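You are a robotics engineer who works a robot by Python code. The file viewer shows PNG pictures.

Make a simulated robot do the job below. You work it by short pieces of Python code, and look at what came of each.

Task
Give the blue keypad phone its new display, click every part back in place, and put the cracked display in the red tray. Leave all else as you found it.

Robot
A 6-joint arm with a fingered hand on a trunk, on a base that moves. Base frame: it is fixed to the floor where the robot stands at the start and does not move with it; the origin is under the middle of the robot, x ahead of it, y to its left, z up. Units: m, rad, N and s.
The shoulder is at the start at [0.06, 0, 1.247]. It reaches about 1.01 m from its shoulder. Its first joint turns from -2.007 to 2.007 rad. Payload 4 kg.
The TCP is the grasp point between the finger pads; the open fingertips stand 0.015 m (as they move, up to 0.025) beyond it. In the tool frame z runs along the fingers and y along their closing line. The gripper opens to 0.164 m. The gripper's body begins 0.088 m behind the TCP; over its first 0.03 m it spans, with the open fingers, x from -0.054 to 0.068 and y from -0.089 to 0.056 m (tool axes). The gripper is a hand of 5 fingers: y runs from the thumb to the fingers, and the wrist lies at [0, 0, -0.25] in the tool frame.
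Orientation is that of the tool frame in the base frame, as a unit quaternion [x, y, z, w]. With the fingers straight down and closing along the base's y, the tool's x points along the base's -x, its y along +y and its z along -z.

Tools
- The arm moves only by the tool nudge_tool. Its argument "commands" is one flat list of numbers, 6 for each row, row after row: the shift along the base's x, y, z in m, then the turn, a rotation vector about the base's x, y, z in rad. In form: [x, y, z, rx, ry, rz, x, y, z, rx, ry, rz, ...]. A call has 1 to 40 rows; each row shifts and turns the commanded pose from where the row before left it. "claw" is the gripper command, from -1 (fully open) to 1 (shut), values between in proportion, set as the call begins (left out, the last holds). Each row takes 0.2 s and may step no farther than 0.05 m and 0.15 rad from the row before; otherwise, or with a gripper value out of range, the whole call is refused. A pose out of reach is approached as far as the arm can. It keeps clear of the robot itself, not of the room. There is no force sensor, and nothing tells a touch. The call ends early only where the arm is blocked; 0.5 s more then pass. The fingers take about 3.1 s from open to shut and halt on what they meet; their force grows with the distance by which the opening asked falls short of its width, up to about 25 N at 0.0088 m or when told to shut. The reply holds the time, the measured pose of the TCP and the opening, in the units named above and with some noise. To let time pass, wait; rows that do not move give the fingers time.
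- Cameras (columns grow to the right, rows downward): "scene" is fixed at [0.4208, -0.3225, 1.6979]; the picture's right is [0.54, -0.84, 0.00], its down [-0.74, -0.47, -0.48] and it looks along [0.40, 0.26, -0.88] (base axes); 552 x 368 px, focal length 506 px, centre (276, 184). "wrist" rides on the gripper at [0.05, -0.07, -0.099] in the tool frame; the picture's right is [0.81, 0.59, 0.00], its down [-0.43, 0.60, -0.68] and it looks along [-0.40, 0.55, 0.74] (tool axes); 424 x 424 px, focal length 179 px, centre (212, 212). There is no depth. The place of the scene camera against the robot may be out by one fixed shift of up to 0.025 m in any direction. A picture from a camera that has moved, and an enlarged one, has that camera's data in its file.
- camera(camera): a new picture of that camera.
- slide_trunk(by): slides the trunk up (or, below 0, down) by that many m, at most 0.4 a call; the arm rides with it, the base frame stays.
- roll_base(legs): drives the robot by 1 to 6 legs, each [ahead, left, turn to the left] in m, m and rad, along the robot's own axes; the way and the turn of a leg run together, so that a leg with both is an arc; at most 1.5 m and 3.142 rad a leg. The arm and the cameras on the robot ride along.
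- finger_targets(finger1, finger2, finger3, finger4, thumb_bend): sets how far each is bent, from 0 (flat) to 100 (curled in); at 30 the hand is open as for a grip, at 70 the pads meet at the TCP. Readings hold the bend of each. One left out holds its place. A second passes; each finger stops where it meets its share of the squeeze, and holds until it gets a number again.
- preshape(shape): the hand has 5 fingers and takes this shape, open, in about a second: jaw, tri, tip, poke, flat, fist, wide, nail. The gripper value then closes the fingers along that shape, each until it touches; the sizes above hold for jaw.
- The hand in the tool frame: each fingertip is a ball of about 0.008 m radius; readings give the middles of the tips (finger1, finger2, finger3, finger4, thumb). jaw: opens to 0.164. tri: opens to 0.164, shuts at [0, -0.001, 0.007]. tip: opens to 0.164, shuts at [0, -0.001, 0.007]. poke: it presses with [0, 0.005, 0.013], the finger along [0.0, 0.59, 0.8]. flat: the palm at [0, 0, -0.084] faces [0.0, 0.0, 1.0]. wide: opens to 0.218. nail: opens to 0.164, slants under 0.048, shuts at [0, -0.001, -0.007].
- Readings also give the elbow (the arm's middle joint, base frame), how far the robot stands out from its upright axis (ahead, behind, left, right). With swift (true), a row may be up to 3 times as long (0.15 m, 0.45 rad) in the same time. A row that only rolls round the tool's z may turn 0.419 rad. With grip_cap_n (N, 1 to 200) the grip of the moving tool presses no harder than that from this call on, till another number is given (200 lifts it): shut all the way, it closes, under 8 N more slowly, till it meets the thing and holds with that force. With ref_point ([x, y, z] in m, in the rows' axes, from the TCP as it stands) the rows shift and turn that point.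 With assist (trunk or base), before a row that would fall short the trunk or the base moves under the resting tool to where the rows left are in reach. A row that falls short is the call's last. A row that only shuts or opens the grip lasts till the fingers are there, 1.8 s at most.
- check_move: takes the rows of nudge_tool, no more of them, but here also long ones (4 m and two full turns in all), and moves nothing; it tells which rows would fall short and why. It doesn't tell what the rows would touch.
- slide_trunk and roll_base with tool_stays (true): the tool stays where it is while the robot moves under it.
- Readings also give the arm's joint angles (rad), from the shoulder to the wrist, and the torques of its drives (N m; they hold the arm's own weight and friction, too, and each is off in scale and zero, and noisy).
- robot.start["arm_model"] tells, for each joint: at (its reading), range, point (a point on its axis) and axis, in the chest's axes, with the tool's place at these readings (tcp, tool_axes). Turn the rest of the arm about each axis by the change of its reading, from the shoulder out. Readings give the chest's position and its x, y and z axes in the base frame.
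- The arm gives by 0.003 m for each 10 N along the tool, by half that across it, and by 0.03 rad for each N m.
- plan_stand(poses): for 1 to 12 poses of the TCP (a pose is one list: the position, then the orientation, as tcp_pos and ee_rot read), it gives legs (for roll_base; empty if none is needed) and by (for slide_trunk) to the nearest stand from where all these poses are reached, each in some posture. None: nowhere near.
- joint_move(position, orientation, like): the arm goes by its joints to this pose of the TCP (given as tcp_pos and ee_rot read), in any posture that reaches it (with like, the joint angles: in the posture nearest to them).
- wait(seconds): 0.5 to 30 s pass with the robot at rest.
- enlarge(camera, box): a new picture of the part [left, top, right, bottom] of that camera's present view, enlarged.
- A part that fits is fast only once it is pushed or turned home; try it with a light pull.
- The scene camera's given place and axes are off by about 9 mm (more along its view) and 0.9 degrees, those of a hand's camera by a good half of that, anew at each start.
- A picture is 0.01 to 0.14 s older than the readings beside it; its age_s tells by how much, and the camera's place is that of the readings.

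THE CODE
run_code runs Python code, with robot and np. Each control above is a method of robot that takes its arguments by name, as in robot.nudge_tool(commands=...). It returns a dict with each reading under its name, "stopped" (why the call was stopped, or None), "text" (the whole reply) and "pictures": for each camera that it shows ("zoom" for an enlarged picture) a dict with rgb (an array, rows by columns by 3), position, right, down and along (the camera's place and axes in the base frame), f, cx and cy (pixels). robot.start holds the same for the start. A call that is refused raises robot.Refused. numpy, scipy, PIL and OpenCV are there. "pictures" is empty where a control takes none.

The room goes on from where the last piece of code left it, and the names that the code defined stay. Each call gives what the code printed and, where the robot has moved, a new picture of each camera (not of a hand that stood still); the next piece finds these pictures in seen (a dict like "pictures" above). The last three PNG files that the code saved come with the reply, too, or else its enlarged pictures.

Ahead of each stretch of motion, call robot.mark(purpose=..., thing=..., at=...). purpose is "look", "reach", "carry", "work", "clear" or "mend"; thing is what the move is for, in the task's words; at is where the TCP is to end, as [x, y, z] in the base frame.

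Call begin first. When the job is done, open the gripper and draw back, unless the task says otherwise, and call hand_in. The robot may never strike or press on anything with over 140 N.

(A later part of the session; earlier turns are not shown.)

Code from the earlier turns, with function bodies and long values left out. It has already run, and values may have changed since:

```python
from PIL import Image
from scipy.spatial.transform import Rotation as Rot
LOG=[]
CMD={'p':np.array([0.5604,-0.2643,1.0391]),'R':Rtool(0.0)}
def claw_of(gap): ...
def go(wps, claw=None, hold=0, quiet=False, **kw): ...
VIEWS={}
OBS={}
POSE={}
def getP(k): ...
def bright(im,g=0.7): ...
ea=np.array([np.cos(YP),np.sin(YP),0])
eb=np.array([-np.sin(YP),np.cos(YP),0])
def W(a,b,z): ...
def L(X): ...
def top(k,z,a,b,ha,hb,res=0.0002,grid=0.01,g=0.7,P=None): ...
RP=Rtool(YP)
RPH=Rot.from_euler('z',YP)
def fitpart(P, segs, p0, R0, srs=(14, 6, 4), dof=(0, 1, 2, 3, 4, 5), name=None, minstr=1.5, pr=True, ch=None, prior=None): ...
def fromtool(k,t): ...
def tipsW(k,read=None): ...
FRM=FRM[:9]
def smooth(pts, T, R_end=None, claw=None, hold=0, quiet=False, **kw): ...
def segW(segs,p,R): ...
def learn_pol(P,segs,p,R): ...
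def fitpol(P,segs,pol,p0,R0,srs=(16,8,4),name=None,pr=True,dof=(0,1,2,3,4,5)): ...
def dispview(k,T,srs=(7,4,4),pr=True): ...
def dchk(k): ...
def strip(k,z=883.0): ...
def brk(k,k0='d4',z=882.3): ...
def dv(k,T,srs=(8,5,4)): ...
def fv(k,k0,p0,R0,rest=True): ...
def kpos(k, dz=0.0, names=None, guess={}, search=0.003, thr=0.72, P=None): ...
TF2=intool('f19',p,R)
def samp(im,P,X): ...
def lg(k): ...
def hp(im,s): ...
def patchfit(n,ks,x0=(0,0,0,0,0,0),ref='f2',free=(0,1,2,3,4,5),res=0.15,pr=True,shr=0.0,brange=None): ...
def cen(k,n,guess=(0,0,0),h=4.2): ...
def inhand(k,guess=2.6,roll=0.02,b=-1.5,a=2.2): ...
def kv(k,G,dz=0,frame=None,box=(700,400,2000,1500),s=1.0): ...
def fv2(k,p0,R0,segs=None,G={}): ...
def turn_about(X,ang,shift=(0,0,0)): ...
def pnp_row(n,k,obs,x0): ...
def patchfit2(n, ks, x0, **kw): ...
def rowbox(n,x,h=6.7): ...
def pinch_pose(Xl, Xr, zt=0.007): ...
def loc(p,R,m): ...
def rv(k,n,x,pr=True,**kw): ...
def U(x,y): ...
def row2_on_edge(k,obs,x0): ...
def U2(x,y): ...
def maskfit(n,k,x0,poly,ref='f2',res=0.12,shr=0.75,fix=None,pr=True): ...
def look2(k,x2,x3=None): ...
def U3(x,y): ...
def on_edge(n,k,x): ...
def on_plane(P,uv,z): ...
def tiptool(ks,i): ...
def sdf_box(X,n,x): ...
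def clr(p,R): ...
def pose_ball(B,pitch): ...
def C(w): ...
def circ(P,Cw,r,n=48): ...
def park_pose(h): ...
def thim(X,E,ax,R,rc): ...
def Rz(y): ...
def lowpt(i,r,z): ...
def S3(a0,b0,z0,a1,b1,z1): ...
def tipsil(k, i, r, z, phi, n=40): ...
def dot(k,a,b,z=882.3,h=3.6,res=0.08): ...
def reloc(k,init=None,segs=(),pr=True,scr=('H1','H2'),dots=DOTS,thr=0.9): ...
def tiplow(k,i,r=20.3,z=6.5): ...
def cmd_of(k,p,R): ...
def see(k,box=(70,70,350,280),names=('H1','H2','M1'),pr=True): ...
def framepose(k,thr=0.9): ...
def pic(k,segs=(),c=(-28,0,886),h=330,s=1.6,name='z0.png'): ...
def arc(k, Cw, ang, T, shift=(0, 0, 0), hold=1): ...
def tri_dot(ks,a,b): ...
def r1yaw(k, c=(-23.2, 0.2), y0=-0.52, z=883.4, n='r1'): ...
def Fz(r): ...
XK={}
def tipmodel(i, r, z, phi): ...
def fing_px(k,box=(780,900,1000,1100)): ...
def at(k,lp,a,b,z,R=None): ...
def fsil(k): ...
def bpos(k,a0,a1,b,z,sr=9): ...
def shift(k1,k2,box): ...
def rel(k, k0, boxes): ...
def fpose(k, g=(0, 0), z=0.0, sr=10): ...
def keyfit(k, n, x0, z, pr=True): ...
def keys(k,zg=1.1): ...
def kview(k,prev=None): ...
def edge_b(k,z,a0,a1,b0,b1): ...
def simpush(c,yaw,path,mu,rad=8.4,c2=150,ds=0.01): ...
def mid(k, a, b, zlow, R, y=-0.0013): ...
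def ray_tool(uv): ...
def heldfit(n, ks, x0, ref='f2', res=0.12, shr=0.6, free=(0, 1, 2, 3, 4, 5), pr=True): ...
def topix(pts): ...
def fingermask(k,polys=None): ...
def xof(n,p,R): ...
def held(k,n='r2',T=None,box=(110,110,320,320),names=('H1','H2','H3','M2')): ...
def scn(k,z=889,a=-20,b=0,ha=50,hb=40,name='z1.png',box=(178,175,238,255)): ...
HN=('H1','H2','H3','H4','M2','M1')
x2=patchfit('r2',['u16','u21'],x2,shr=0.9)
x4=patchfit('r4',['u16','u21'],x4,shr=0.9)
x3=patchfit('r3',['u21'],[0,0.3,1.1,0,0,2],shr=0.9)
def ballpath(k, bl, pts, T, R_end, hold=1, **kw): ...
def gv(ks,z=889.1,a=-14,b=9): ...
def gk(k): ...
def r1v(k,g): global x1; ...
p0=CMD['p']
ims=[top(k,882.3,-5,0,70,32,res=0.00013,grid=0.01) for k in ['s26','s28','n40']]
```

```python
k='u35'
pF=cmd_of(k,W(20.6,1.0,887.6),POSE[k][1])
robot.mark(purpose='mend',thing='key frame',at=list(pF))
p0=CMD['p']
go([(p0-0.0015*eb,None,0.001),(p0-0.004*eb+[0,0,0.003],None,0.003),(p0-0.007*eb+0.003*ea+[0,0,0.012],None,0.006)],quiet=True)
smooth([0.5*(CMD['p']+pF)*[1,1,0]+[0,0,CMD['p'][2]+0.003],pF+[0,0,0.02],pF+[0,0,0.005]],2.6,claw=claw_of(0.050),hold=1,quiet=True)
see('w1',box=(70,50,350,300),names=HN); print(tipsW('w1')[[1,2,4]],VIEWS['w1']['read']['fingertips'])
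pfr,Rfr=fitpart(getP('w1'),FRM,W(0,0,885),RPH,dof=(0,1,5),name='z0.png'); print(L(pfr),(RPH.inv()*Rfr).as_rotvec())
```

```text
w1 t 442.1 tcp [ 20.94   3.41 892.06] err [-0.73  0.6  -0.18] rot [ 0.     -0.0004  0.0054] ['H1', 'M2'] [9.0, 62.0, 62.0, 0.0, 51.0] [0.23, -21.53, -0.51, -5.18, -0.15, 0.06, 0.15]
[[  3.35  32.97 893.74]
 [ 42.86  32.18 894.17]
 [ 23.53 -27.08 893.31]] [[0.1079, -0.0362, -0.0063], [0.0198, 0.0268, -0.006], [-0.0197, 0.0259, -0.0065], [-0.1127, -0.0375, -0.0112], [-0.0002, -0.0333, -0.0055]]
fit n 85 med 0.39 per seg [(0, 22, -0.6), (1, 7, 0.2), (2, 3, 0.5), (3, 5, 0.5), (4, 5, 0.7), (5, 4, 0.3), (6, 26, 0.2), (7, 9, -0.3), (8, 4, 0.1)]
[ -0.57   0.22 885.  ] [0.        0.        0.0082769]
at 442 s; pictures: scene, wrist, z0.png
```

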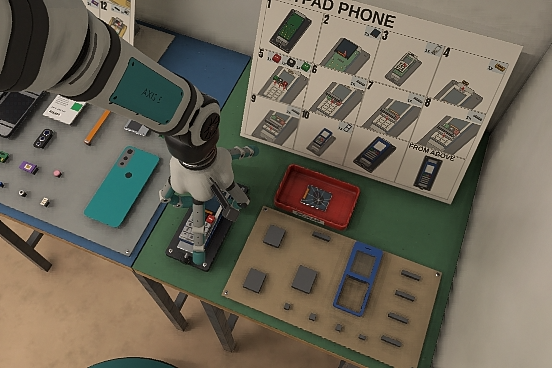

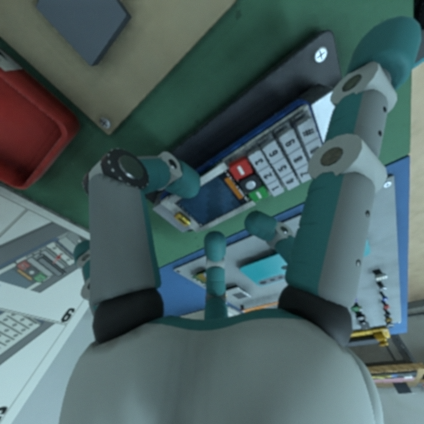

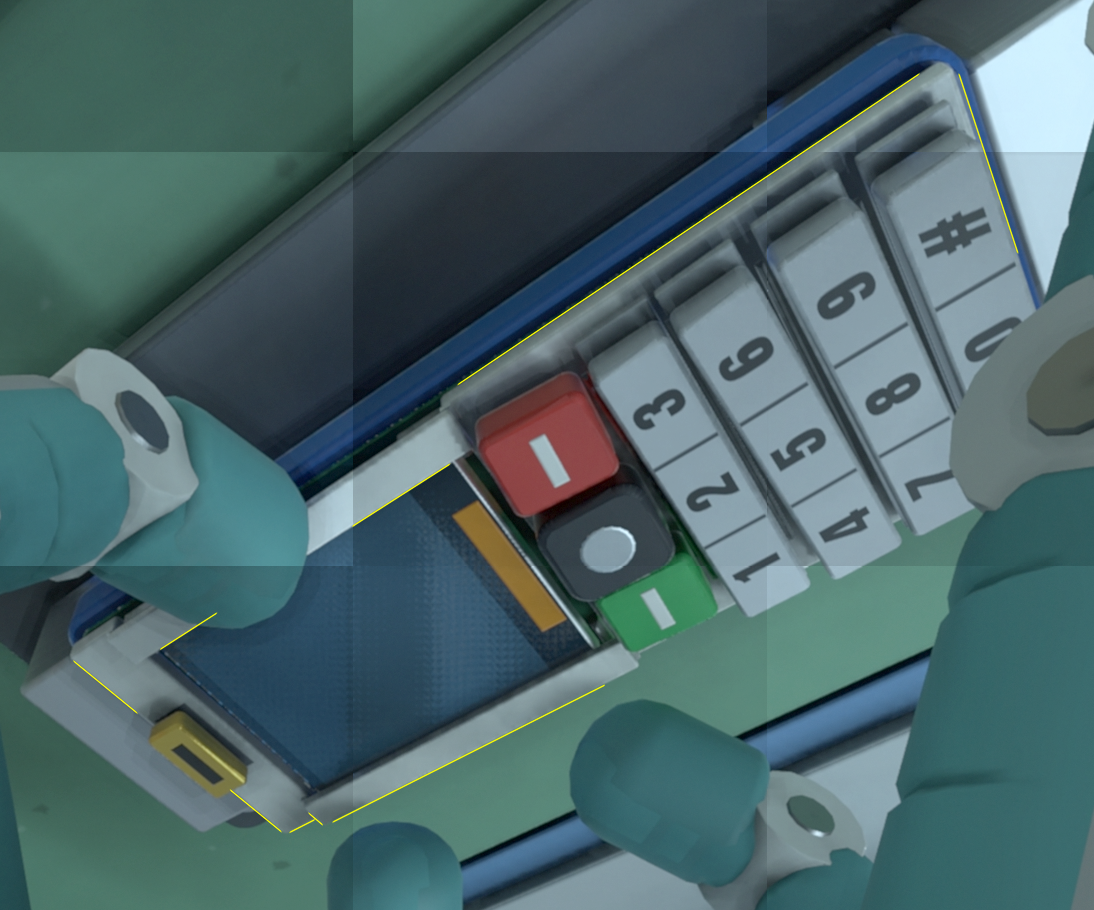

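```python
for k in ['f1','f2','f3','f4','f5']: print(k,VIEWS[k]['read']['clock'],L(POSE[k][0]),list(OBS.get(k,{})))
for k in ['f1','f2','f3','w1']:
    p_,R_=fitpart(getP(k),FRM,W(0,0,885),RPH,dof=(0,1,5),pr=False); print(k,L(p_),np.round((RPH.inv()*R_).as_rotvec()[2],4),np.round(strip(k),3))
ims=[top(k,882.3,0,0,70,32,res=0.00013,grid=0.01) for k in ['f2','w1']]
Image.fromarray(np.hstack(ims)).save('z0.png')
```

```text
f1 30.1 [ -9.88 -58.35 931.77] ['H1', 'H2', 'H3', 'M1', 'red', 'black', 'crack', 'k3', 'k6', 'k9', 'k8', 'kh', 'k0', 'ks']
f2 31.0 [  6.04   4.95 913.99] ['H1', 'red', 'green', 'black', 'crack', 'k1', 'k2', 'k3', 'k5', 'k6', 'k7', 'k9', 'k8', 'kh', 'k0', 'ks']
f3 33.7 [ 18.7    0.32 895.84] ['crack', 'red', 'green', 'black', 'k1', 'k2', 'k3', 'k5', 'k6', 'k7', 'k9', 'k8', 'kh', 'k0']
f4 35.2 [ 19.13   1.   900.46] ['H1', 'red', 'green', 'black', 'k1', 'k2', 'k3', 'k5', 'k6', 'k7', 'k9', 'k8', 'kh', 'k0']
f5 39.3 [ 18.57   0.35 900.01] ['H1', 'red', 'green', 'black', 'k1', 'k2', 'k3', 'k5', 'k6', 'k7', 'k9', 'k8', 'kh', 'k0']
f1 [ -0.13  -0.05 885.  ] 0.0014 [-0.029 22.312  4.362 -0.005]
f2 [ -0.03  -0.02 885.  ] -0.0005 [-0.062 22.186  4.315 -0.003]
f3 [  0.02  -0.   885.  ] 0.0004 [-0.039 22.145  4.313 -0.002]
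w1 [ -0.57   0.22 885.  ] 0.0083 [ 0.477 22.123  3.877 -0.01 ]
at 442 s; pictures: z0.png
```

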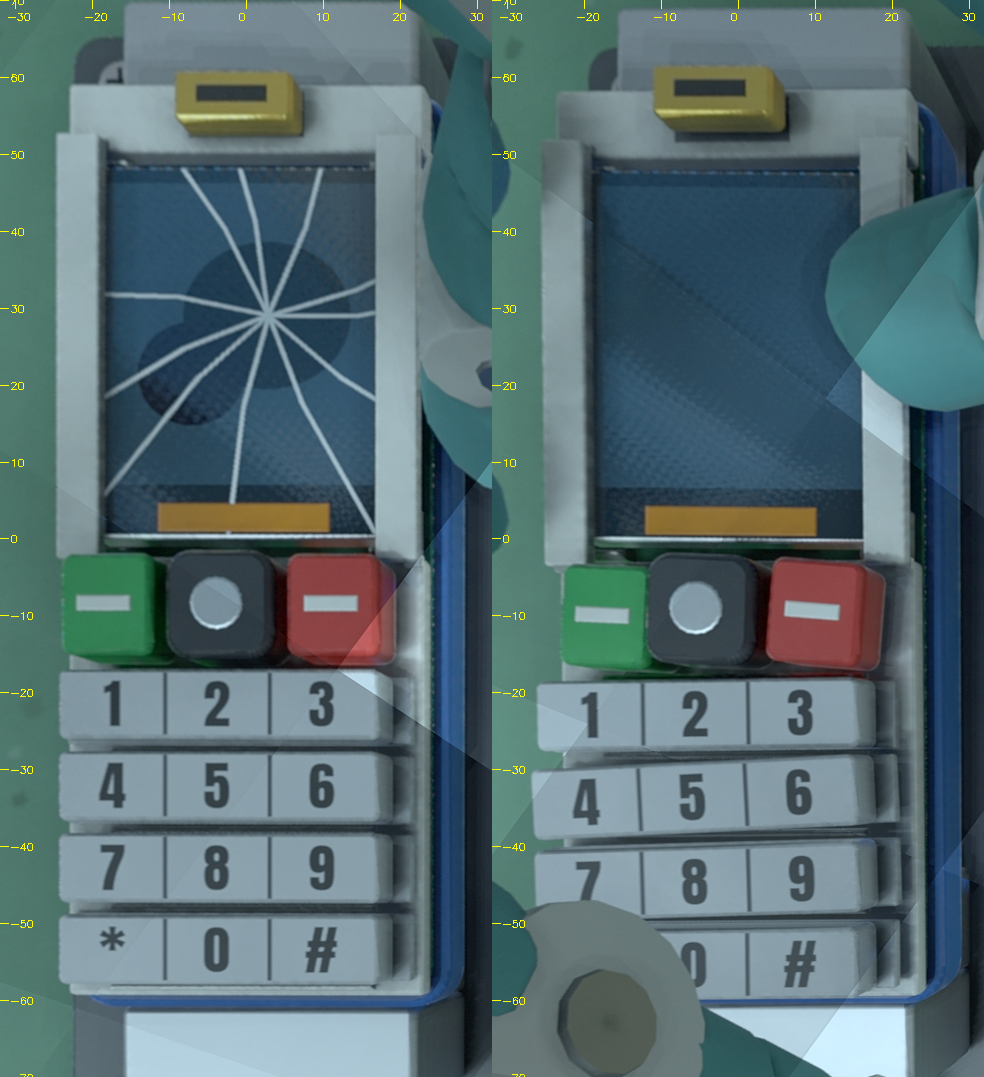

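```python
for n,v in list(globals().items()):
    if n.isupper() and isinstance(v,list) and len(v) and isinstance(v[0],(tuple,list)) and len(v[0])==2:
        try:
            A=np.array(v,float); print(n,A.shape, [np.round(L(x),1).tolist() for x in A[:,0]] if np.abs(A).max()<2 else '')
        except Exception as e: pass
```

```text
COV (12, 2, 3) 
FRM (9, 2, 3) 
COVW (11, 2, 3) [[-58.0, -258.4, 867.5], [26.0, -258.6, 867.5], [-65.5, -301.6, 867.4], [-60.0, -263.0, 867.5], [-62.2, -301.6, 867.4], [-7.6, -301.7, 867.4], [2.0, -266.1, 867.5], [16.0, -301.3, 867.4], [42.0, -298.8, 867.5], [-34.0, -258.5, 867.5], [57.1, -301.8, 867.5]]
REFF (13, 2, 3) [[-58.0, -258.4, 867.5], [26.0, -258.6, 867.5], [-65.5, -301.6, 867.4], [-60.0, -263.0, 867.5], [-62.2, -301.6, 867.4], [-7.6, -301.7, 867.4], [2.0, -266.1, 867.5], [16.0, -301.3, 867.4], [42.0, -298.8, 867.5], [-34.0, -258.5, 867.5], [57.1, -301.8, 867.5], [14.5, -109.1, 859.5], [31.8, -135.0, 859.5]]
DSP (10, 2, 3) 
REFN (13, 2, 3) [[-92.1, -133.2, 862.8], [-95.3, -112.1, 862.8], [-95.4, -134.4, 862.8], [-89.8, -139.2, 862.8], [-87.3, -105.5, 862.8], [-88.4, -141.0, 862.8], [-50.7, -128.3, 862.8], [-94.4, -142.8, 862.8], [-7.4, -209.8, 864.5], [28.6, -209.7, 864.8], [51.5, -213.8, 862.3], [-1.1, -109.1, 859.5], [-2.8, -123.5, 859.5]]
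RB (7, 2, 3) 
FSEG (9, 2, 3) [[14.0, 22.8, 885.0], [42.0, 22.8, 885.0], [0.0, -17.8, 885.0], [59.0, 10.0, 882.3], [53.0, 23.0, 882.3], [-57.0, -23.1, 879.8], [-59.4, -22.0, 882.3], [-59.4, 12.0, 882.3], [50.7, 19.0, 885.0]]
FSEG2 (3, 2, 3) [[-57.0, 23.0, 882.3], [-50.0, -23.0, 882.3], [-59.4, 8.0, 882.3]]
DOTS (12, 2)
at 442 s; pictures: none, as the robot has not moved
```

```python
k='w1'
pF=cmd_of(k,W(20.7,1.0,887.2),POSE[k][1])
robot.mark(purpose='mend',thing='key frame',at=list(pF))
smooth([pF+[0,0,0.003]+0.0002*eb,pF],1.2,hold=1,quiet=True)
def fview(k,x0=(0,0,0),dof=(0,1,5),pr=True):
    global pfr,Rfr
    see(k,box=(70,40,350,290),names=('H1','M2')); print(tipsW(k)[[1,2,4]].tolist(),VIEWS[k]['read']['fingertips'][0][2])
    pfr,Rfr=fitpart(getP(k),FRM,W(x0[0],x0[1],885+x0[2]),RPH,dof=dof,name='z0.png',srs=(10,6,4)); print('frame',L(pfr),np.round((RPH.inv()*Rfr).as_rotvec(),4),'strip',np.round(strip(k),2))
fview('w2',(-0.5,0.2,0))
```

```text
w2 t 443.6 tcp [ 20.31   0.97 886.99] err [-0.54  0.91 -0.06] rot [-0.     -0.0004  0.0044] ['H1', 'M2'] [8.0, 62.0, 62.0, 0.0, 51.0] [0.27, -20.86, -0.61, -5.32, -0.15, -0.06, 0.15]
[[2.76, 30.54, 888.66], [41.46, 30.91, 888.59], [22.87, -29.52, 888.24]] -0.0076
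fit n 82 med 0.24 per seg [(0, 18, -0.9), (1, 7, 0.1), (2, 4, 0.3), (3, 5, 1.2), (4, 5, 1.0), (5, 4, -0.0), (6, 26, 0.1), (7, 9, -0.2), (8, 4, 1.7)]
frame [ -0.46   0.27 885.  ] [0.     0.     0.0073] strip [ 0.5  22.11  3.97 -0.01]
at 444 s; pictures: scene, wrist, z0.png
```

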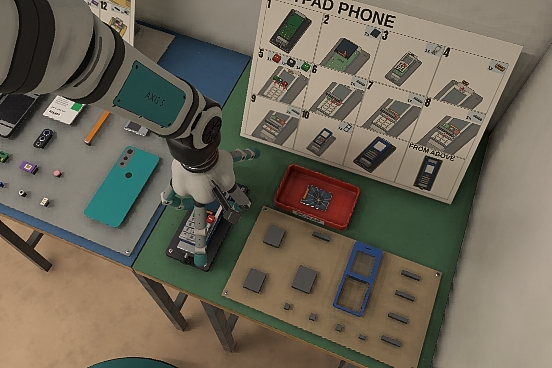

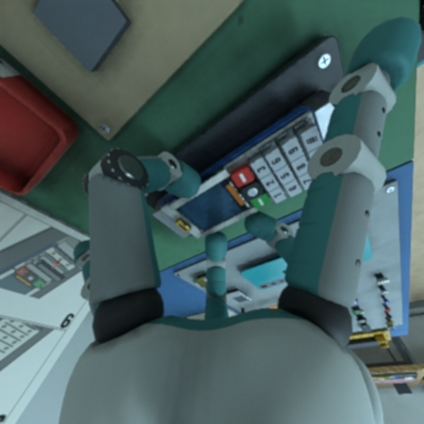

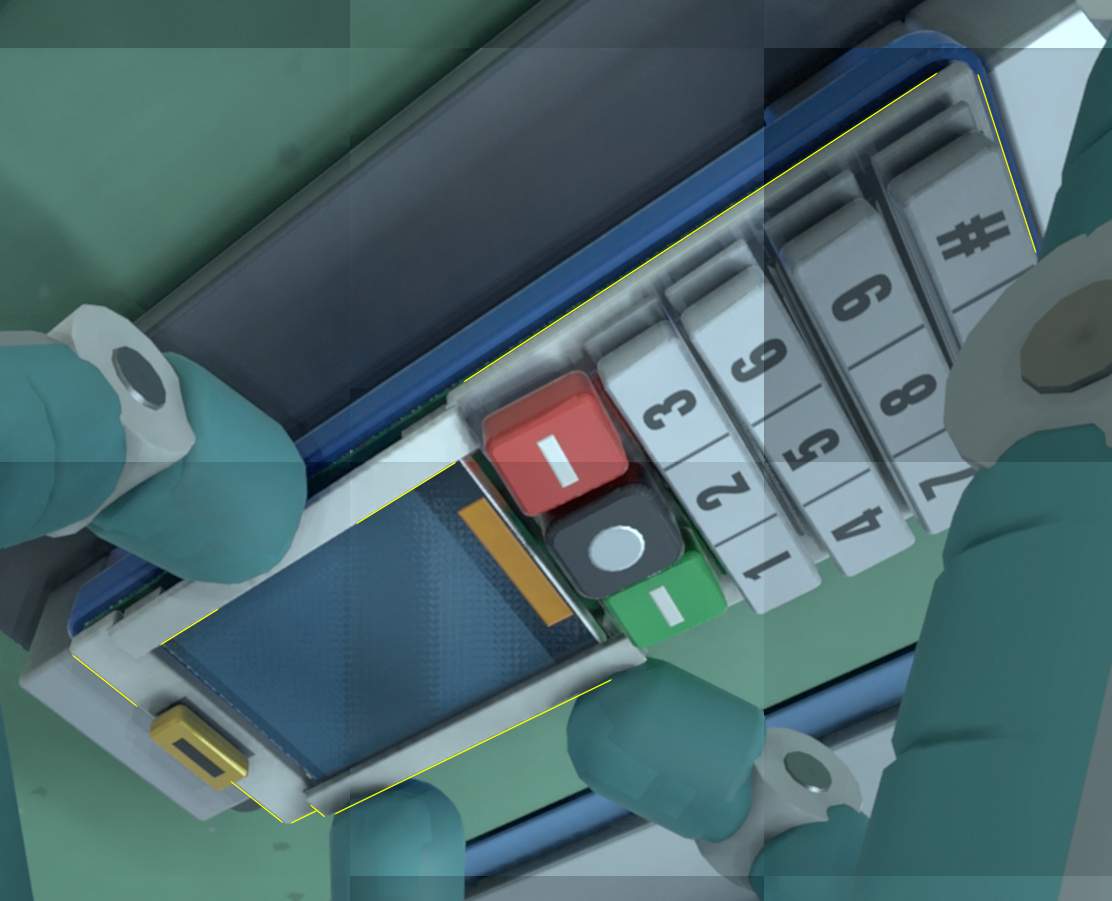

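```python
r=go([],claw=1,hold=5,grip_cap_n=8,quiet=True)
fview('w3',(-0.5,0.2,0)); keys('w3',zg=0); x1=patchfit('r1',['w3'],[-0.3,0.8,0,0,0,1],shr=0.9,free=(0,1,5))
```

```text
w3 t 445.1 tcp [ 20.34   1.16 887.28] err [-0.58  0.95 -0.02] rot [-0.     -0.0004  0.0051] ['H1', 'M2'] [14.0, 64.0, 64.0, 17.0, 52.0] [0.71, -20.68, -0.57, -4.92, -0.09, 0.02, 0.14]
[[5.07, 28.72, 889.75], [40.37, 29.11, 890.49], [22.82, -26.93, 890.92]] -0.0019
fit n 79 med 0.34 per seg [(0, 19, -1.1), (1, 7, 0.1), (2, 4, 0.4), (3, 5, 0.4), (4, 5, -0.1), (5, 4, -1.2), (6, 26, 0.1), (7, 5, -3.4), (8, 4, 1.6)]
frame [ -0.69   0.27 885.  ] [0.     0.     0.0064] strip [ 0.49 22.09  3.95 -0.01]
  green [-0.85 -1.83  0.   -4.6 ]
  black [-0.18 -0.14  1.15 -2.8 ]
  red [-0.47  0.03  1.1  -7.8 ]
r1 ['w3'] [-0.48  0.91  0.    0.    0.    1.34] rms 0.23
at 445 s; pictures: scene, wrist, z0.png
```

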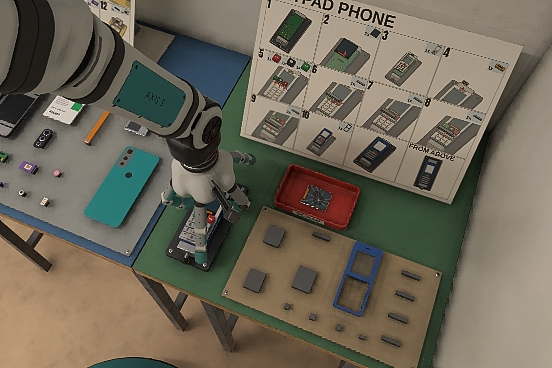

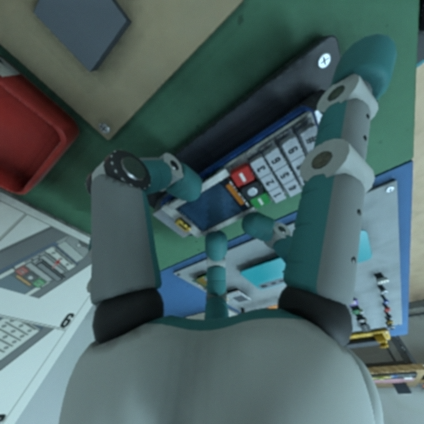

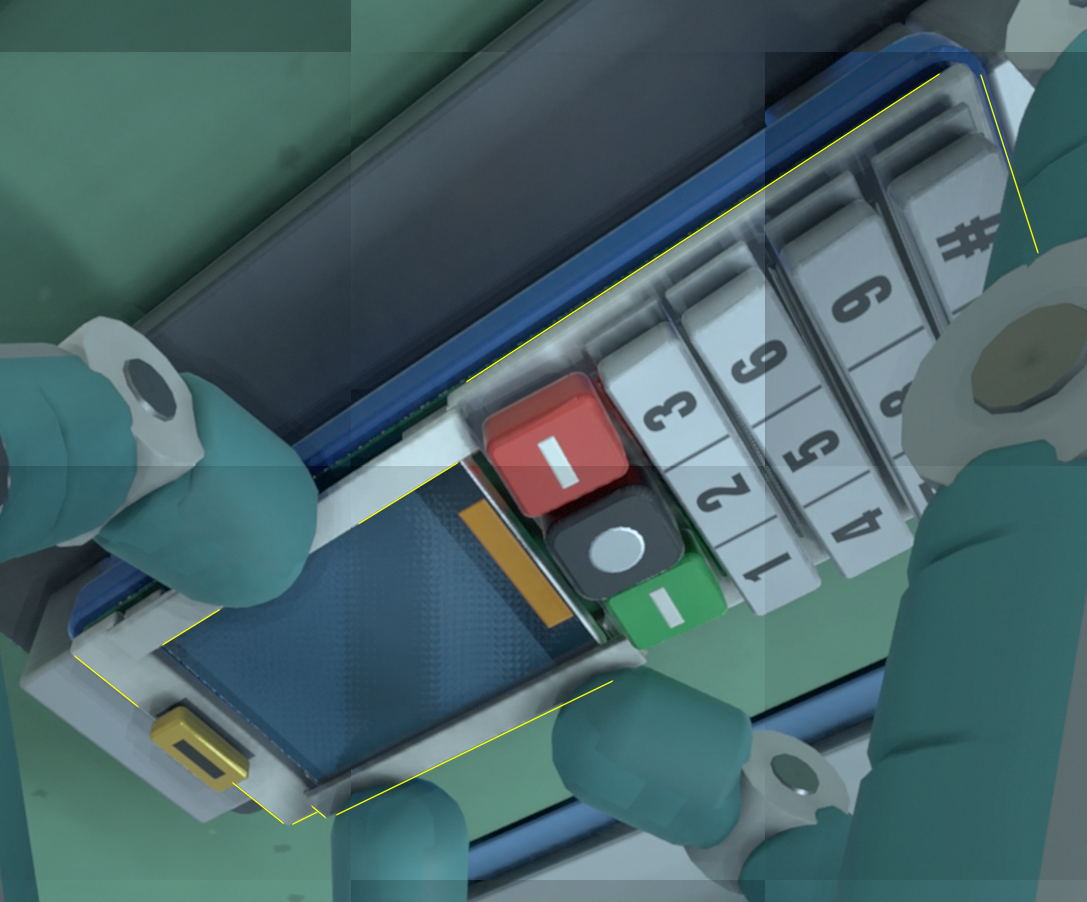

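```python
p0=CMD['p']; pF3=p0.copy()
robot.mark(purpose='mend',thing='green key',at=list(p0-0.003*eb))
go([(p0-0.0005*eb+[0,0,0.0005],None,0.0005),(p0-0.0026*eb+[0,0,0.0005],None,0.00035)],hold=1,quiet=True)
FRM2=[s for i,s in enumerate(FRM) if i!=7]
def fview(k,x0=(0,0,0),dof=(0,1,5),zg=0):
    global pfr,Rfr
    see(k,box=(70,40,350,290),names=('H1','M2')); print(tipsW(k)[[1,2,4]].tolist(),VIEWS[k]['read']['fingertips'][0][2])
    pfr,Rfr=fitpart(getP(k),FRM2,W(x0[0],x0[1],885+x0[2]),RPH,dof=dof,name='z0.png',srs=(12,6,4)); print('frame',L(pfr),np.round((RPH.inv()*Rfr).as_rotvec(),4),'strip',np.round(strip(k),2))
    keys(k,zg=zg)
XK['green'][1]=-2.8
fview('w4',(-0.5,-1.5,0))
```

```text
w4 t 447.0 tcp [ 20.24   0.26 887.39] err [ 0.04  1.07 -0.69] rot [ 0.0001 -0.0006  0.0054] ['H1', 'M2'] [15.0, 63.0, 63.0, 18.0, 53.0] [2.98, -21.36, -0.47, -5.17, -0.65, 0.05, 0.13]
[[5.86, 29.52, 889.87], [40.47, 28.82, 890.53], [22.23, -26.64, 891.23]] -0.001
fit n 48 med 0.09 per seg [(0, 9, -0.8), (1, 1, 2.3), (3, 4, 0.4), (4, 5, -0.2), (6, 26, 0.0), (7, 3, 0.0)]
frame [ -0.61  -1.24 885.  ] [0.     0.     0.0034] strip [ 0.51 22.11  3.95 -0.01]
  green [-0.87 -1.81  0.   -4.72]
  black [-0.2  -0.13  1.15 -3.6 ]
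  red [-0.5   0.02  1.1  -7.86]
at 447 s; pictures: scene, wrist, z0.png
```

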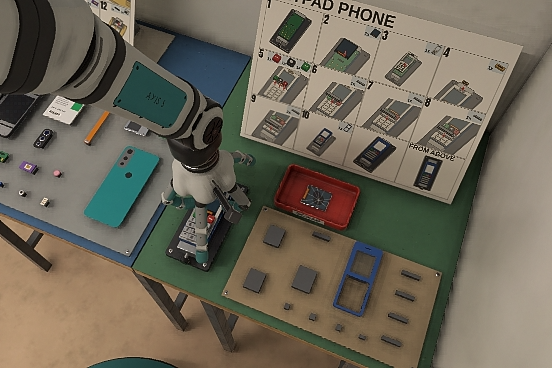

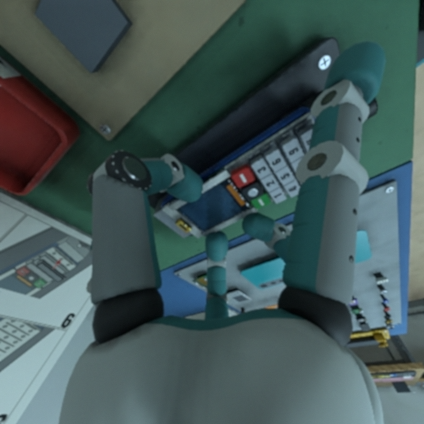

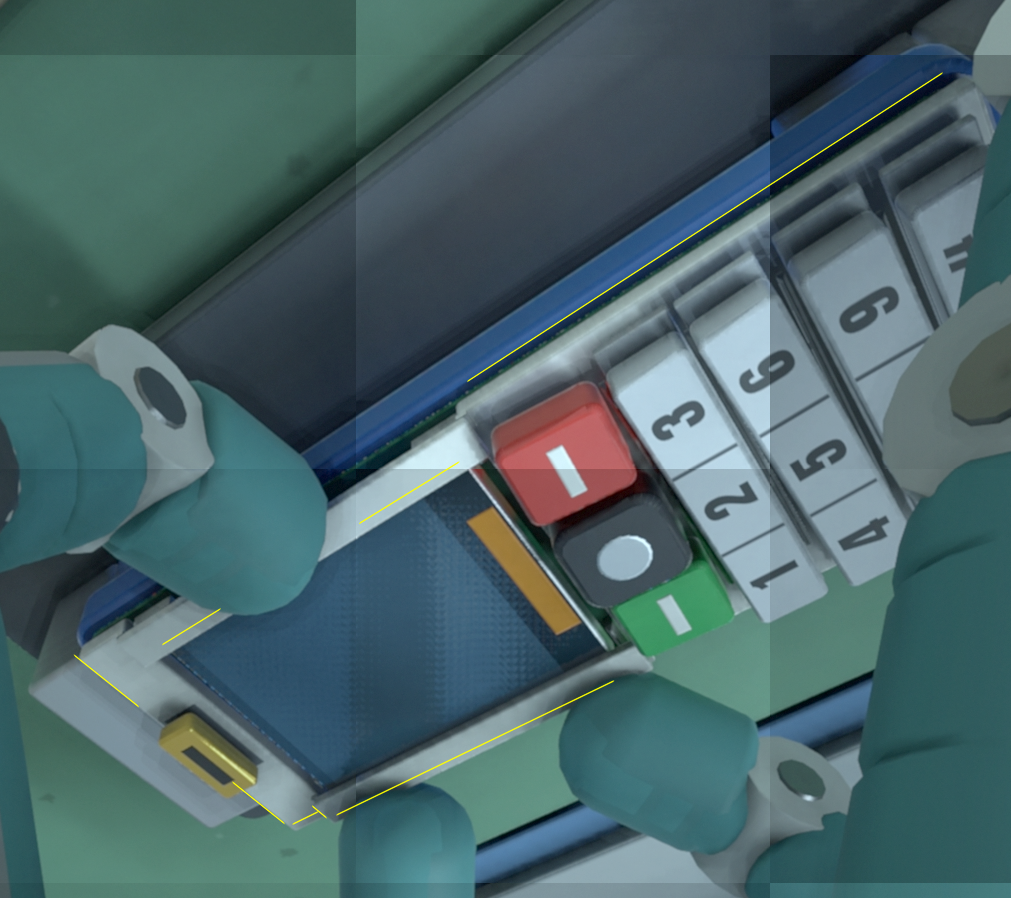

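```python
robot.mark(purpose='work',thing='key frame',at=list(pF3+[0,0,0.002]))
go([(pF3-0.0004*eb+[0,0,0.0005],None,0.0006)],hold=1,quiet=True)
go([(pF3-0.0004*eb+[0,0,0.0015],None,0.0004)],hold=1,quiet=True)
def frel(k,k0='w3'):
    # shift of frame patches against fixed ones, between two views
    B=[(-3,-21.5,884,5,4),(52,-20,883,6,5),(52,20,883,6,5),(-30,-22.5,882,8,3.2),(2.5,-9,883,4,4.5),(-22.9,-13,889,5,5),(-32.9,-13,890,5,5),(-10.6,12.2,889.1,4.5,5.5),(-10.2,0,890.2,5.5,5.5),(54.8,0,887,4.5,8)]
    for n,v in zip(['railR','endR','endL','plate','strip','3','6','green','black','ear'],rel(k,k0,B)): print(' ',n,v,end=';')
    print()
see('w5',box=(70,40,350,290),names=('H1','M2')); print(tipsW('w5')[[1,2,4]].tolist()); frel('w4'); frel('w5')
pic('w5',segW(FRM2,W(-0.55,0.27,885),RPH*Rot.from_rotvec([0,0,0.007])),c=(-5,0,885),h=560,s=1)
```

```text
w5 t 449.0 tcp [ 20.32   1.16 887.24] err [ 0.67  0.54 -0.58] rot [ 0.     -0.0006  0.0063] ['H1', 'M2'] [15.0, 64.0, 64.0, 18.0, 52.0] [0.98, -22.0, -0.51, -6.1, -0.3, -0.13, 0.16]
[[4.38, 29.04, 890.26], [40.88, 29.91, 890.5], [22.28, -26.92, 891.15]]
  railR (0.0, 0.0, 0.99);  endR (0.05, -0.05, 0.93);  endL (0.1, 0.05, 0.94);  plate (0.05, 0.0, 0.99);  strip (0.0, 0.0, 0.99);  3 (-0.05, 0.0, 1.0);  6 (0.0, 0.0, 0.97);  green (0.0, 0.05, 1.0);  black (0.0, 0.0, 0.99);  ear (0.05, 0.05, 1.0);
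  railR (-0.05, 0.05, 1.0);  endR (-0.05, 0.05, 0.98);  endL (-0.15, -0.05, 0.99);  plate (-0.05, 0.0, 1.0);  strip (-0.05, 0.0, 1.0);  3 (-0.05, 0.0, 1.0);  6 (-0.05, 0.0, 0.99);  green (-0.05, 0.0, 1.0);  black (-0.05, 0.0, 1.0);  ear (-0.15, 0.0, 1.0);
at 449 s; pictures: scene, wrist, z0.png
```

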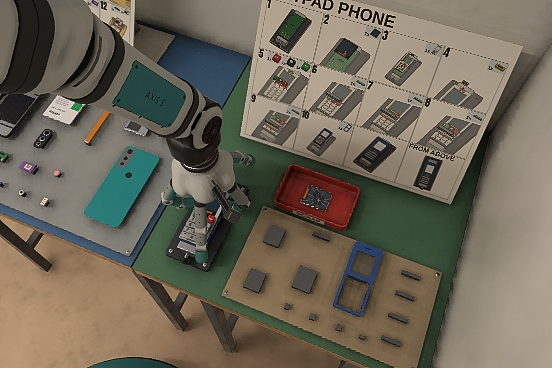

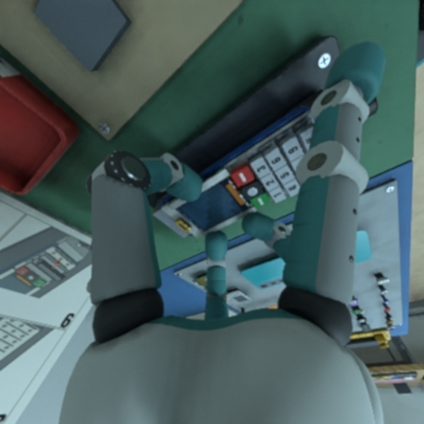

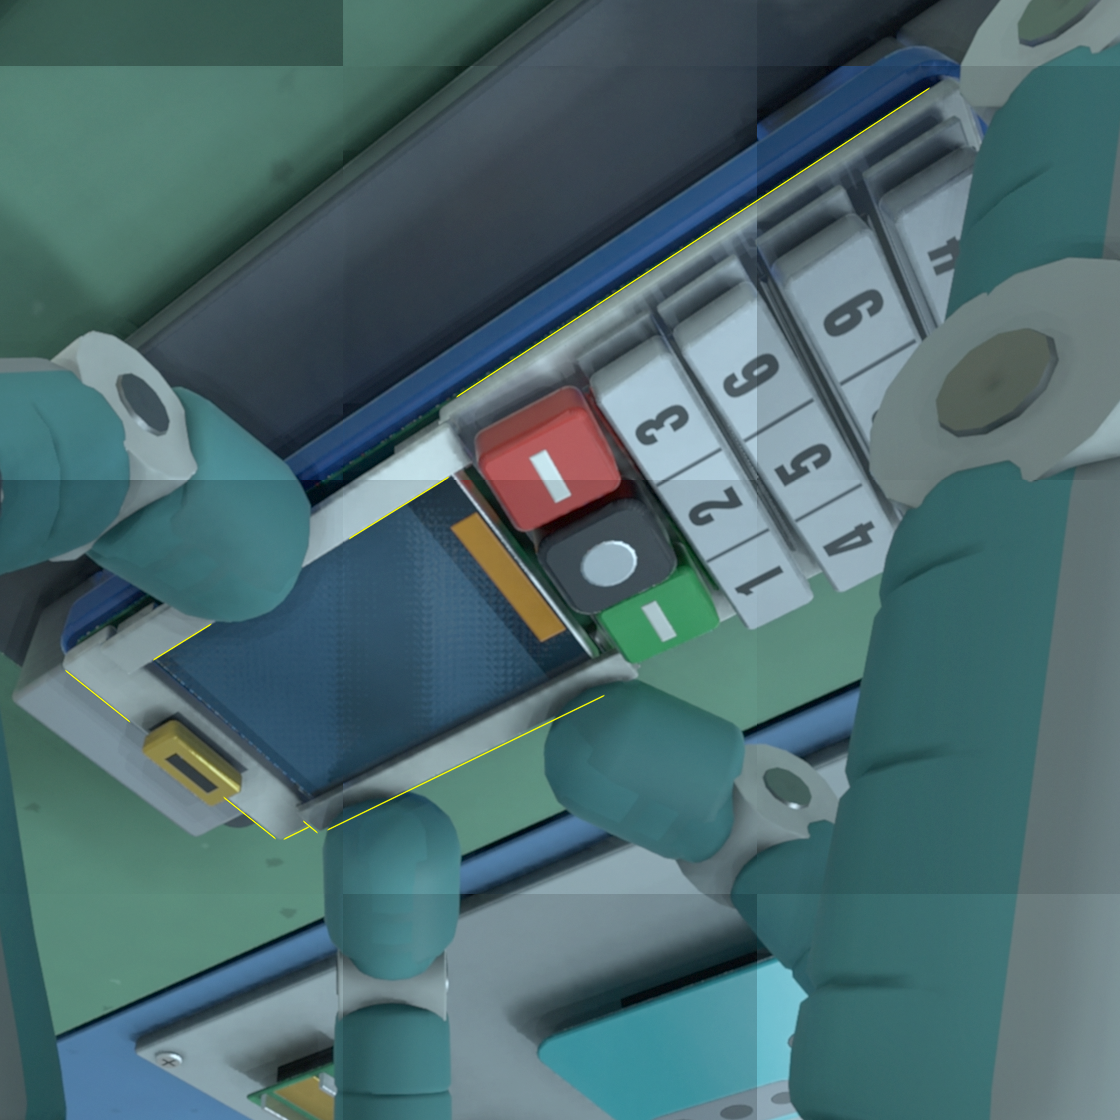

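```python
go([(CMD['p']+[0,0,0.0012],None,0.0004)],hold=1,quiet=True)
def wv(k):
    see(k,box=(70,40,350,290),names=('H1','M2')); print(tipsW(k)[[1,2,4]].tolist()); frel(k)
    pic(k,segW(FRM2,W(-0.55,0.27,885),RPH*Rot.from_rotvec([0,0,0.007])),c=(-5,0,885),h=560,s=1)
wv('w6')
```

```text
w6 t 449.9 tcp [ 20.41   1.   887.48] err [ 0.86  0.43 -0.52] rot [-0.     -0.0006  0.0064] ['H1', 'M2'] [15.0, 63.0, 64.0, 18.0, 52.0] [1.73, -22.75, -0.57, -6.66, -0.53, -0.25, 0.17]
[[4.47, 28.88, 890.59], [39.77, 29.24, 890.07], [23.07, -27.09, 890.82]]
  railR (0.05, 0.0, 0.99);  endR (0.0, -0.05, 0.97);  endL (0.05, -0.05, 0.98);  plate (0.05, 0.0, 1.0);  strip (0.05, 0.0, 1.0);  3 (0.05, 0.0, 1.0);  6 (0.05, 0.0, 1.0);  green (0.05, -0.05, 1.0);  black (0.05, 0.0, 1.0);  ear (0.0, -0.05, 1.0);
at 450 s; pictures: scene, wrist, z0.png
```

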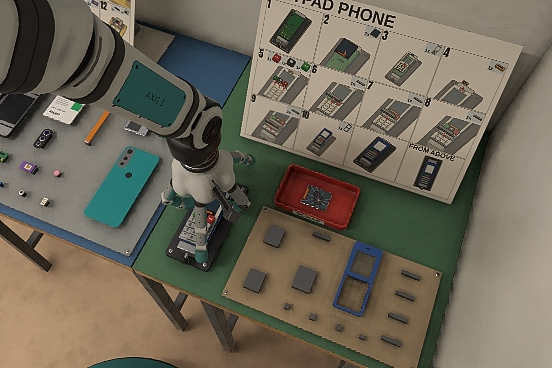

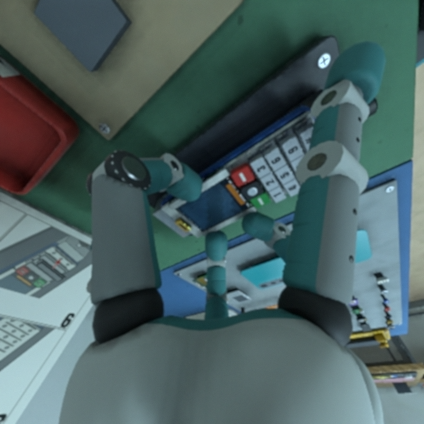

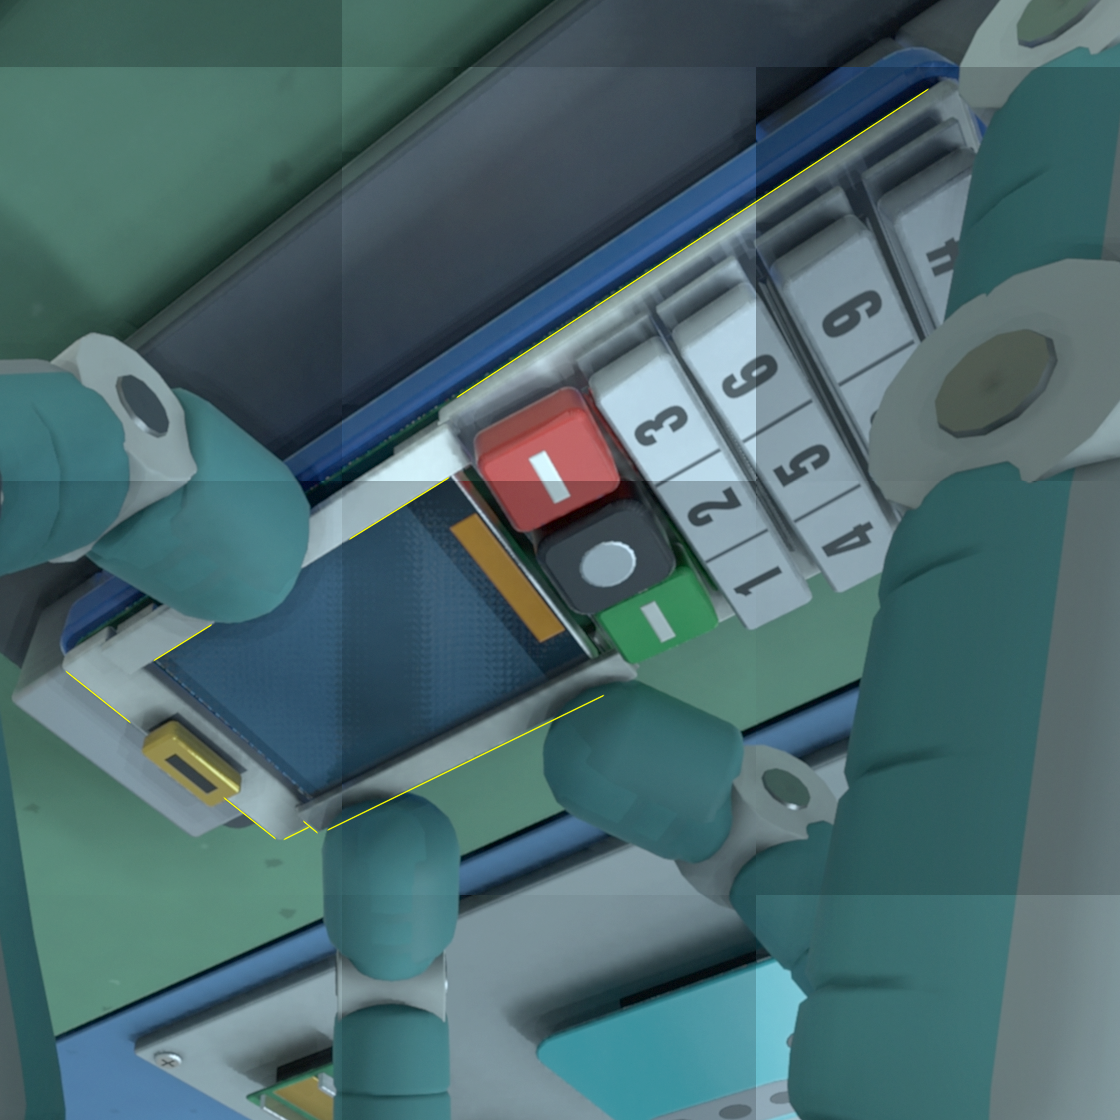

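```python
for r in LOG:
    p=L(np.array(r['tcp_pos']))
    if (30<r['clock']<75 or 183<r['clock']<192 or r['clock']>441) and abs(p[0]-21)<12 and abs(p[1])<12: print(r['clock'],p,r['joint torques'],r['finger_gap'])
for k in ['f%d'%i for i in range(3,14)]: print(k,VIEWS[k]['read']['clock'],L(POSE[k][0]) if k in POSE else None,L(VIEWS[k]['cmd'][0]))
```

```text
32.0 [ 17.9    0.78 896.4 ] [-0.38, -20.5, -0.62, -5.89, -0.18, -0.01, 0.22] 0.0748
33.7 [ 17.98   0.66 896.2 ] [0.06, -21.22, -0.69, -5.16, -0.14, -0.07, 0.16] 0.049
35.2 [ 19.19   1.15 899.7 ] [1.61, -19.58, -0.61, -4.34, -0.34, 0.2, 0.13] 0.0445
36.1 [ 18.75  -0.09 900.9 ] [0.25, -21.33, -1.03, -5.41, -0.08, -0.05, 0.07] 0.1544
39.3 [ 18.93   0.28 901.  ] [0.34, -20.99, -0.49, -5.77, -0.09, -0.02, 0.18] 0.0509
40.5 [ 21.4    2.05 888.5 ] [0.28, -21.56, -0.66, -5.54, -0.2, -0.05, 0.17] 0.0506
41.6 [ 21.5    1.52 888.  ] [-0.53, -22.0, -0.63, -5.02, 0.18, 0.08, 0.12] 0.0463
42.7 [ 22.12   2.12 891.7 ] [0.77, -20.7, -0.72, -5.93, -0.08, 0.11, 0.1] 0.0465
43.8 [ 20.85  -1.4  892.5 ] [0.17, -21.01, -0.49, -5.98, -0.18, 0.11, 0.15] 0.0465
44.8 [ 20.87  -1.31 892.5 ] [0.07, -21.58, -0.32, -5.56, -0.1, -0.01, 0.17] 0.0894
56.8 [ 21.61   1.   903.6 ] [0.4, -20.99, -0.49, -5.69, -0.05, -0.05, 0.08] 0.0423
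58.3 [ 21.62  -0.02 887.2 ] [1.25, -19.54, -0.62, -4.21, -0.17, 0.0, 0.11] 0.0425
59.2 [ 21.64   0.07 884.2 ] [0.18, -21.96, -0.71, -5.49, -0.22, -0.08, 0.2] 0.0491
60.5 [ 22.21   0.98 884.9 ] [1.4, -20.84, -0.43, -4.89, -0.3, 0.06, 0.09] 0.0395
62.0 [ 20.11   0.06 896.2 ] [0.23, -20.62, -0.92, -5.36, -0.16, 0.1, 0.12] 0.0418
63.0 [ 20.26   0.33 896.1 ] [0.29, -21.18, -0.56, -5.53, -0.13, 0.0, 0.13] 0.0833
185.7 [ 21.78   1.37 895.4 ] [0.17, -22.04, -0.33, -5.28, -0.19, -0.04, 0.14] 0.0943
186.6 [ 19.68   1.05 891.5 ] [0.63, -21.59, -0.47, -5.25, -0.1, -0.02, 0.07] 0.0943
187.4 [ 21.4   -0.08 889.9 ] [-0.11, -21.42, -0.66, -6.39, -0.19, -0.36, 0.16] 0.0943
188.9 [ 22.42   0.44 888.9 ] [0.13, -21.49, -0.52, -5.53, -0.17, 0.01, 0.14] 0.0513
442.1 [ 22.81   2.5  892.7 ] [0.23, -21.53, -0.51, -5.18, -0.15, 0.06, 0.15] 0.0501
443.6 [ 21.28   0.35 886.8 ] [0.27, -20.86, -0.61, -5.32, -0.15, -0.06, 0.15] 0.0501
445.1 [ 21.32   0.54 887.1 ] [0.71, -20.68, -0.57, -4.92, -0.09, 0.02, 0.14] 0.0469
447.0 [ 20.8   -0.58 888.4 ] [2.98, -21.36, -0.47, -5.17, -0.65, 0.05, 0.13] 0.0472
448.1 [ 19.51   1.19 888.6 ] [0.55, -21.77, -0.6, -5.29, -0.44, -0.18, 0.16] 0.0472
449.0 [ 19.52   1.29 888.6 ] [0.98, -22.0, -0.51, -6.1, -0.3, -0.13, 0.16] 0.0472
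449.9 [ 19.51   1.19 888.7 ] [1.73, -22.75, -0.57, -6.66, -0.53, -0.25, 0.17] 0.0467
f3 33.7 [ 18.7    0.32 895.84] [ 18.96  -1.55 895.81]
f4 35.2 [ 19.13   1.   900.46] [ 18.96  -1.55 899.81]
f5 39.3 [ 18.57   0.35 900.01] [ 18.96  -1.55 899.81]
f6 40.5 [ 21.41   0.98 888.92] [ 21.09  -0.93 889.54]
f7 41.6 [ 21.46   0.44 888.49] [ 21.09  -0.93 889.54]
f8 42.7 [ 20.57   1.94 892.86] [ 21.09  -0.93 892.54]
f9 43.8 [ 21.53  -0.75 892.48] [ 21.69  -2.43 892.57]
f10 44.8 [ 21.58  -0.66 892.45] [ 21.69  -2.43 892.57]
f11 49.4 [  12.55 -193.83  875.76] [  12.   -194.31  876.41]
f12 50.8 [  13.08 -192.63  868.25] [  12.45 -193.39  868.84]
f13 52.1 [  13.33 -192.24  868.2 ] [  12.45 -193.39  868.84]
at 450 s; pictures: none, as the robot has not moved
```

```python
XKs={n:v.copy() for n,v in XK.items()}
ims=[]
for k,dz in (('f18',2.7),('f19',1.3),('f20',1.3),('r1',1.3)):
    try:
        p_,R_=fitpart(getP(k),FRM,W(0,0,885+dz),RPH,dof=(0,1,2,5),pr=False); print(k,VIEWS[k]['read']['clock'],'frame',L(p_),np.round((RPH.inv()*R_).as_rotvec(),4)); dz=L(p_)[2]-885
    except Exception as e: print(e)
    ims.append(top(k,889.1+dz,-28,0,34,26,res=0.00013,grid=0.01))
Image.fromarray(np.hstack(ims)).save('z0.png')
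for k in ('w3','w5','w6'): print(k,{n:np.round(v,1).tolist() for n,v in OBS[k].items()})
```

```text
f18 186.6 frame [ -0.4    0.16 887.62] [0.     0.     0.0021]
f19 187.4 frame [  0.41   0.05 885.85] [ 0.      0.     -0.0011]
f20 188.9 frame [ -1.26   1.14 885.15] [0.     0.     0.0282]
r1 193.5 frame [ -0.82   0.32 886.64] [0.     0.     0.0196]
w3 {'H1': [1525.0, 120.0], 'M2': [200.2, 526.6]}
w5 {'H1': [1524.4, 120.1], 'M2': [201.1, 527.2]}
w6 {'H1': [1523.3, 120.8], 'M2': [201.7, 527.7]}
at 450 s; pictures: z0.png
```

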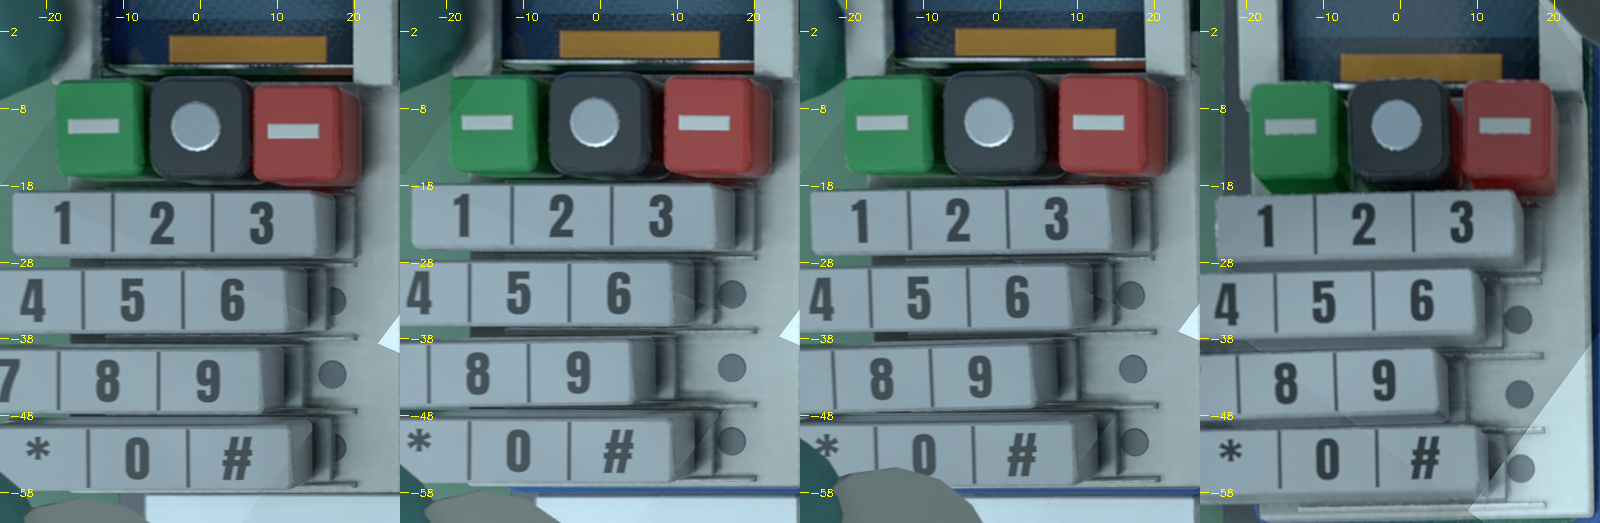

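```python
k='f17'; p_,R_=fromtool(k,TF2); print(L(p_),np.round((RPH.inv()*R_).as_rotvec(),4))
p_,R_=fitpart(getP(k),FRM,p_,R_,pr=False); print(L(p_),np.round((RPH.inv()*R_).as_rotvec(),4)); dz=L(p_)[2]-885
for n in ('r1','r2','r3','r4'): patchfit(n,[k],[0,0,dz,0,0,0],shr=0.9,free=(0,1,5))
for n in ('red','green','black'): patchfit(n,[k],[0,0,dz,0,0,0],shr=0.9,free=(0,1))
im=top('f17',889.1+dz,-28,0,34,26,res=0.0001,grid=0.01)
Image.fromarray(im).save('z0.png')
Image.fromarray(bright(VIEWS['f18']['rgb'],0.7)).resize((1600,1200)).save('z1.png')
print(np.array(VIEWS['f18']['read']['fingertips']),tipsW('f18'),tipsW('f19'))
```

```text
[  0.11  -0.   892.13] [0.0005 0.0021 0.0012]
[  0.09  -0.01 891.91] [ 0.0016 -0.0031  0.0012]
r1 ['f17'] [ 0.53 -1.29  6.91  0.    0.    0.29] rms 0.17
r2 ['f17'] [ 0.52 -1.55  6.91  0.    0.    0.43] rms 0.14
r3 ['f17'] [ 0.44 -1.77  6.91  0.    0.    0.27] rms 0.14
r4 ['f17'] [ 0.44 -1.91  6.91  0.    0.    0.39] rms 0.16
red ['f17'] [ 0.73 -1.15  6.91  0.    0.    0.  ] rms 0.19
green ['f17'] [ 0.48 -0.42  6.91  0.    0.    0.  ] rms 0.09
black ['f17'] [ 0.66 -0.77  6.91  0.    0.    0.  ] rms 0.12
[[ 0.1094 -0.0346 -0.0082]
 [ 0.0171  0.0233 -0.0071]
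 [-0.0175  0.0236 -0.0068]
 [-0.1041 -0.0338 -0.003 ]
 [ 0.0004 -0.0304 -0.0073]] [[-87.25 -29.63 895.76]
 [  5.6   27.38 894.16]
 [ 40.2   27.35 893.66]
 [126.21 -30.88 889.33]
 [ 21.78 -26.48 894.24]] [[-86.31 -29.84 894.15]
 [  6.55  27.13 892.42]
 [ 41.15  27.08 891.87]
 [127.14 -31.19 887.38]
 [ 22.71 -26.74 892.45]]
at 450 s; pictures: z0.png, z1.png
```

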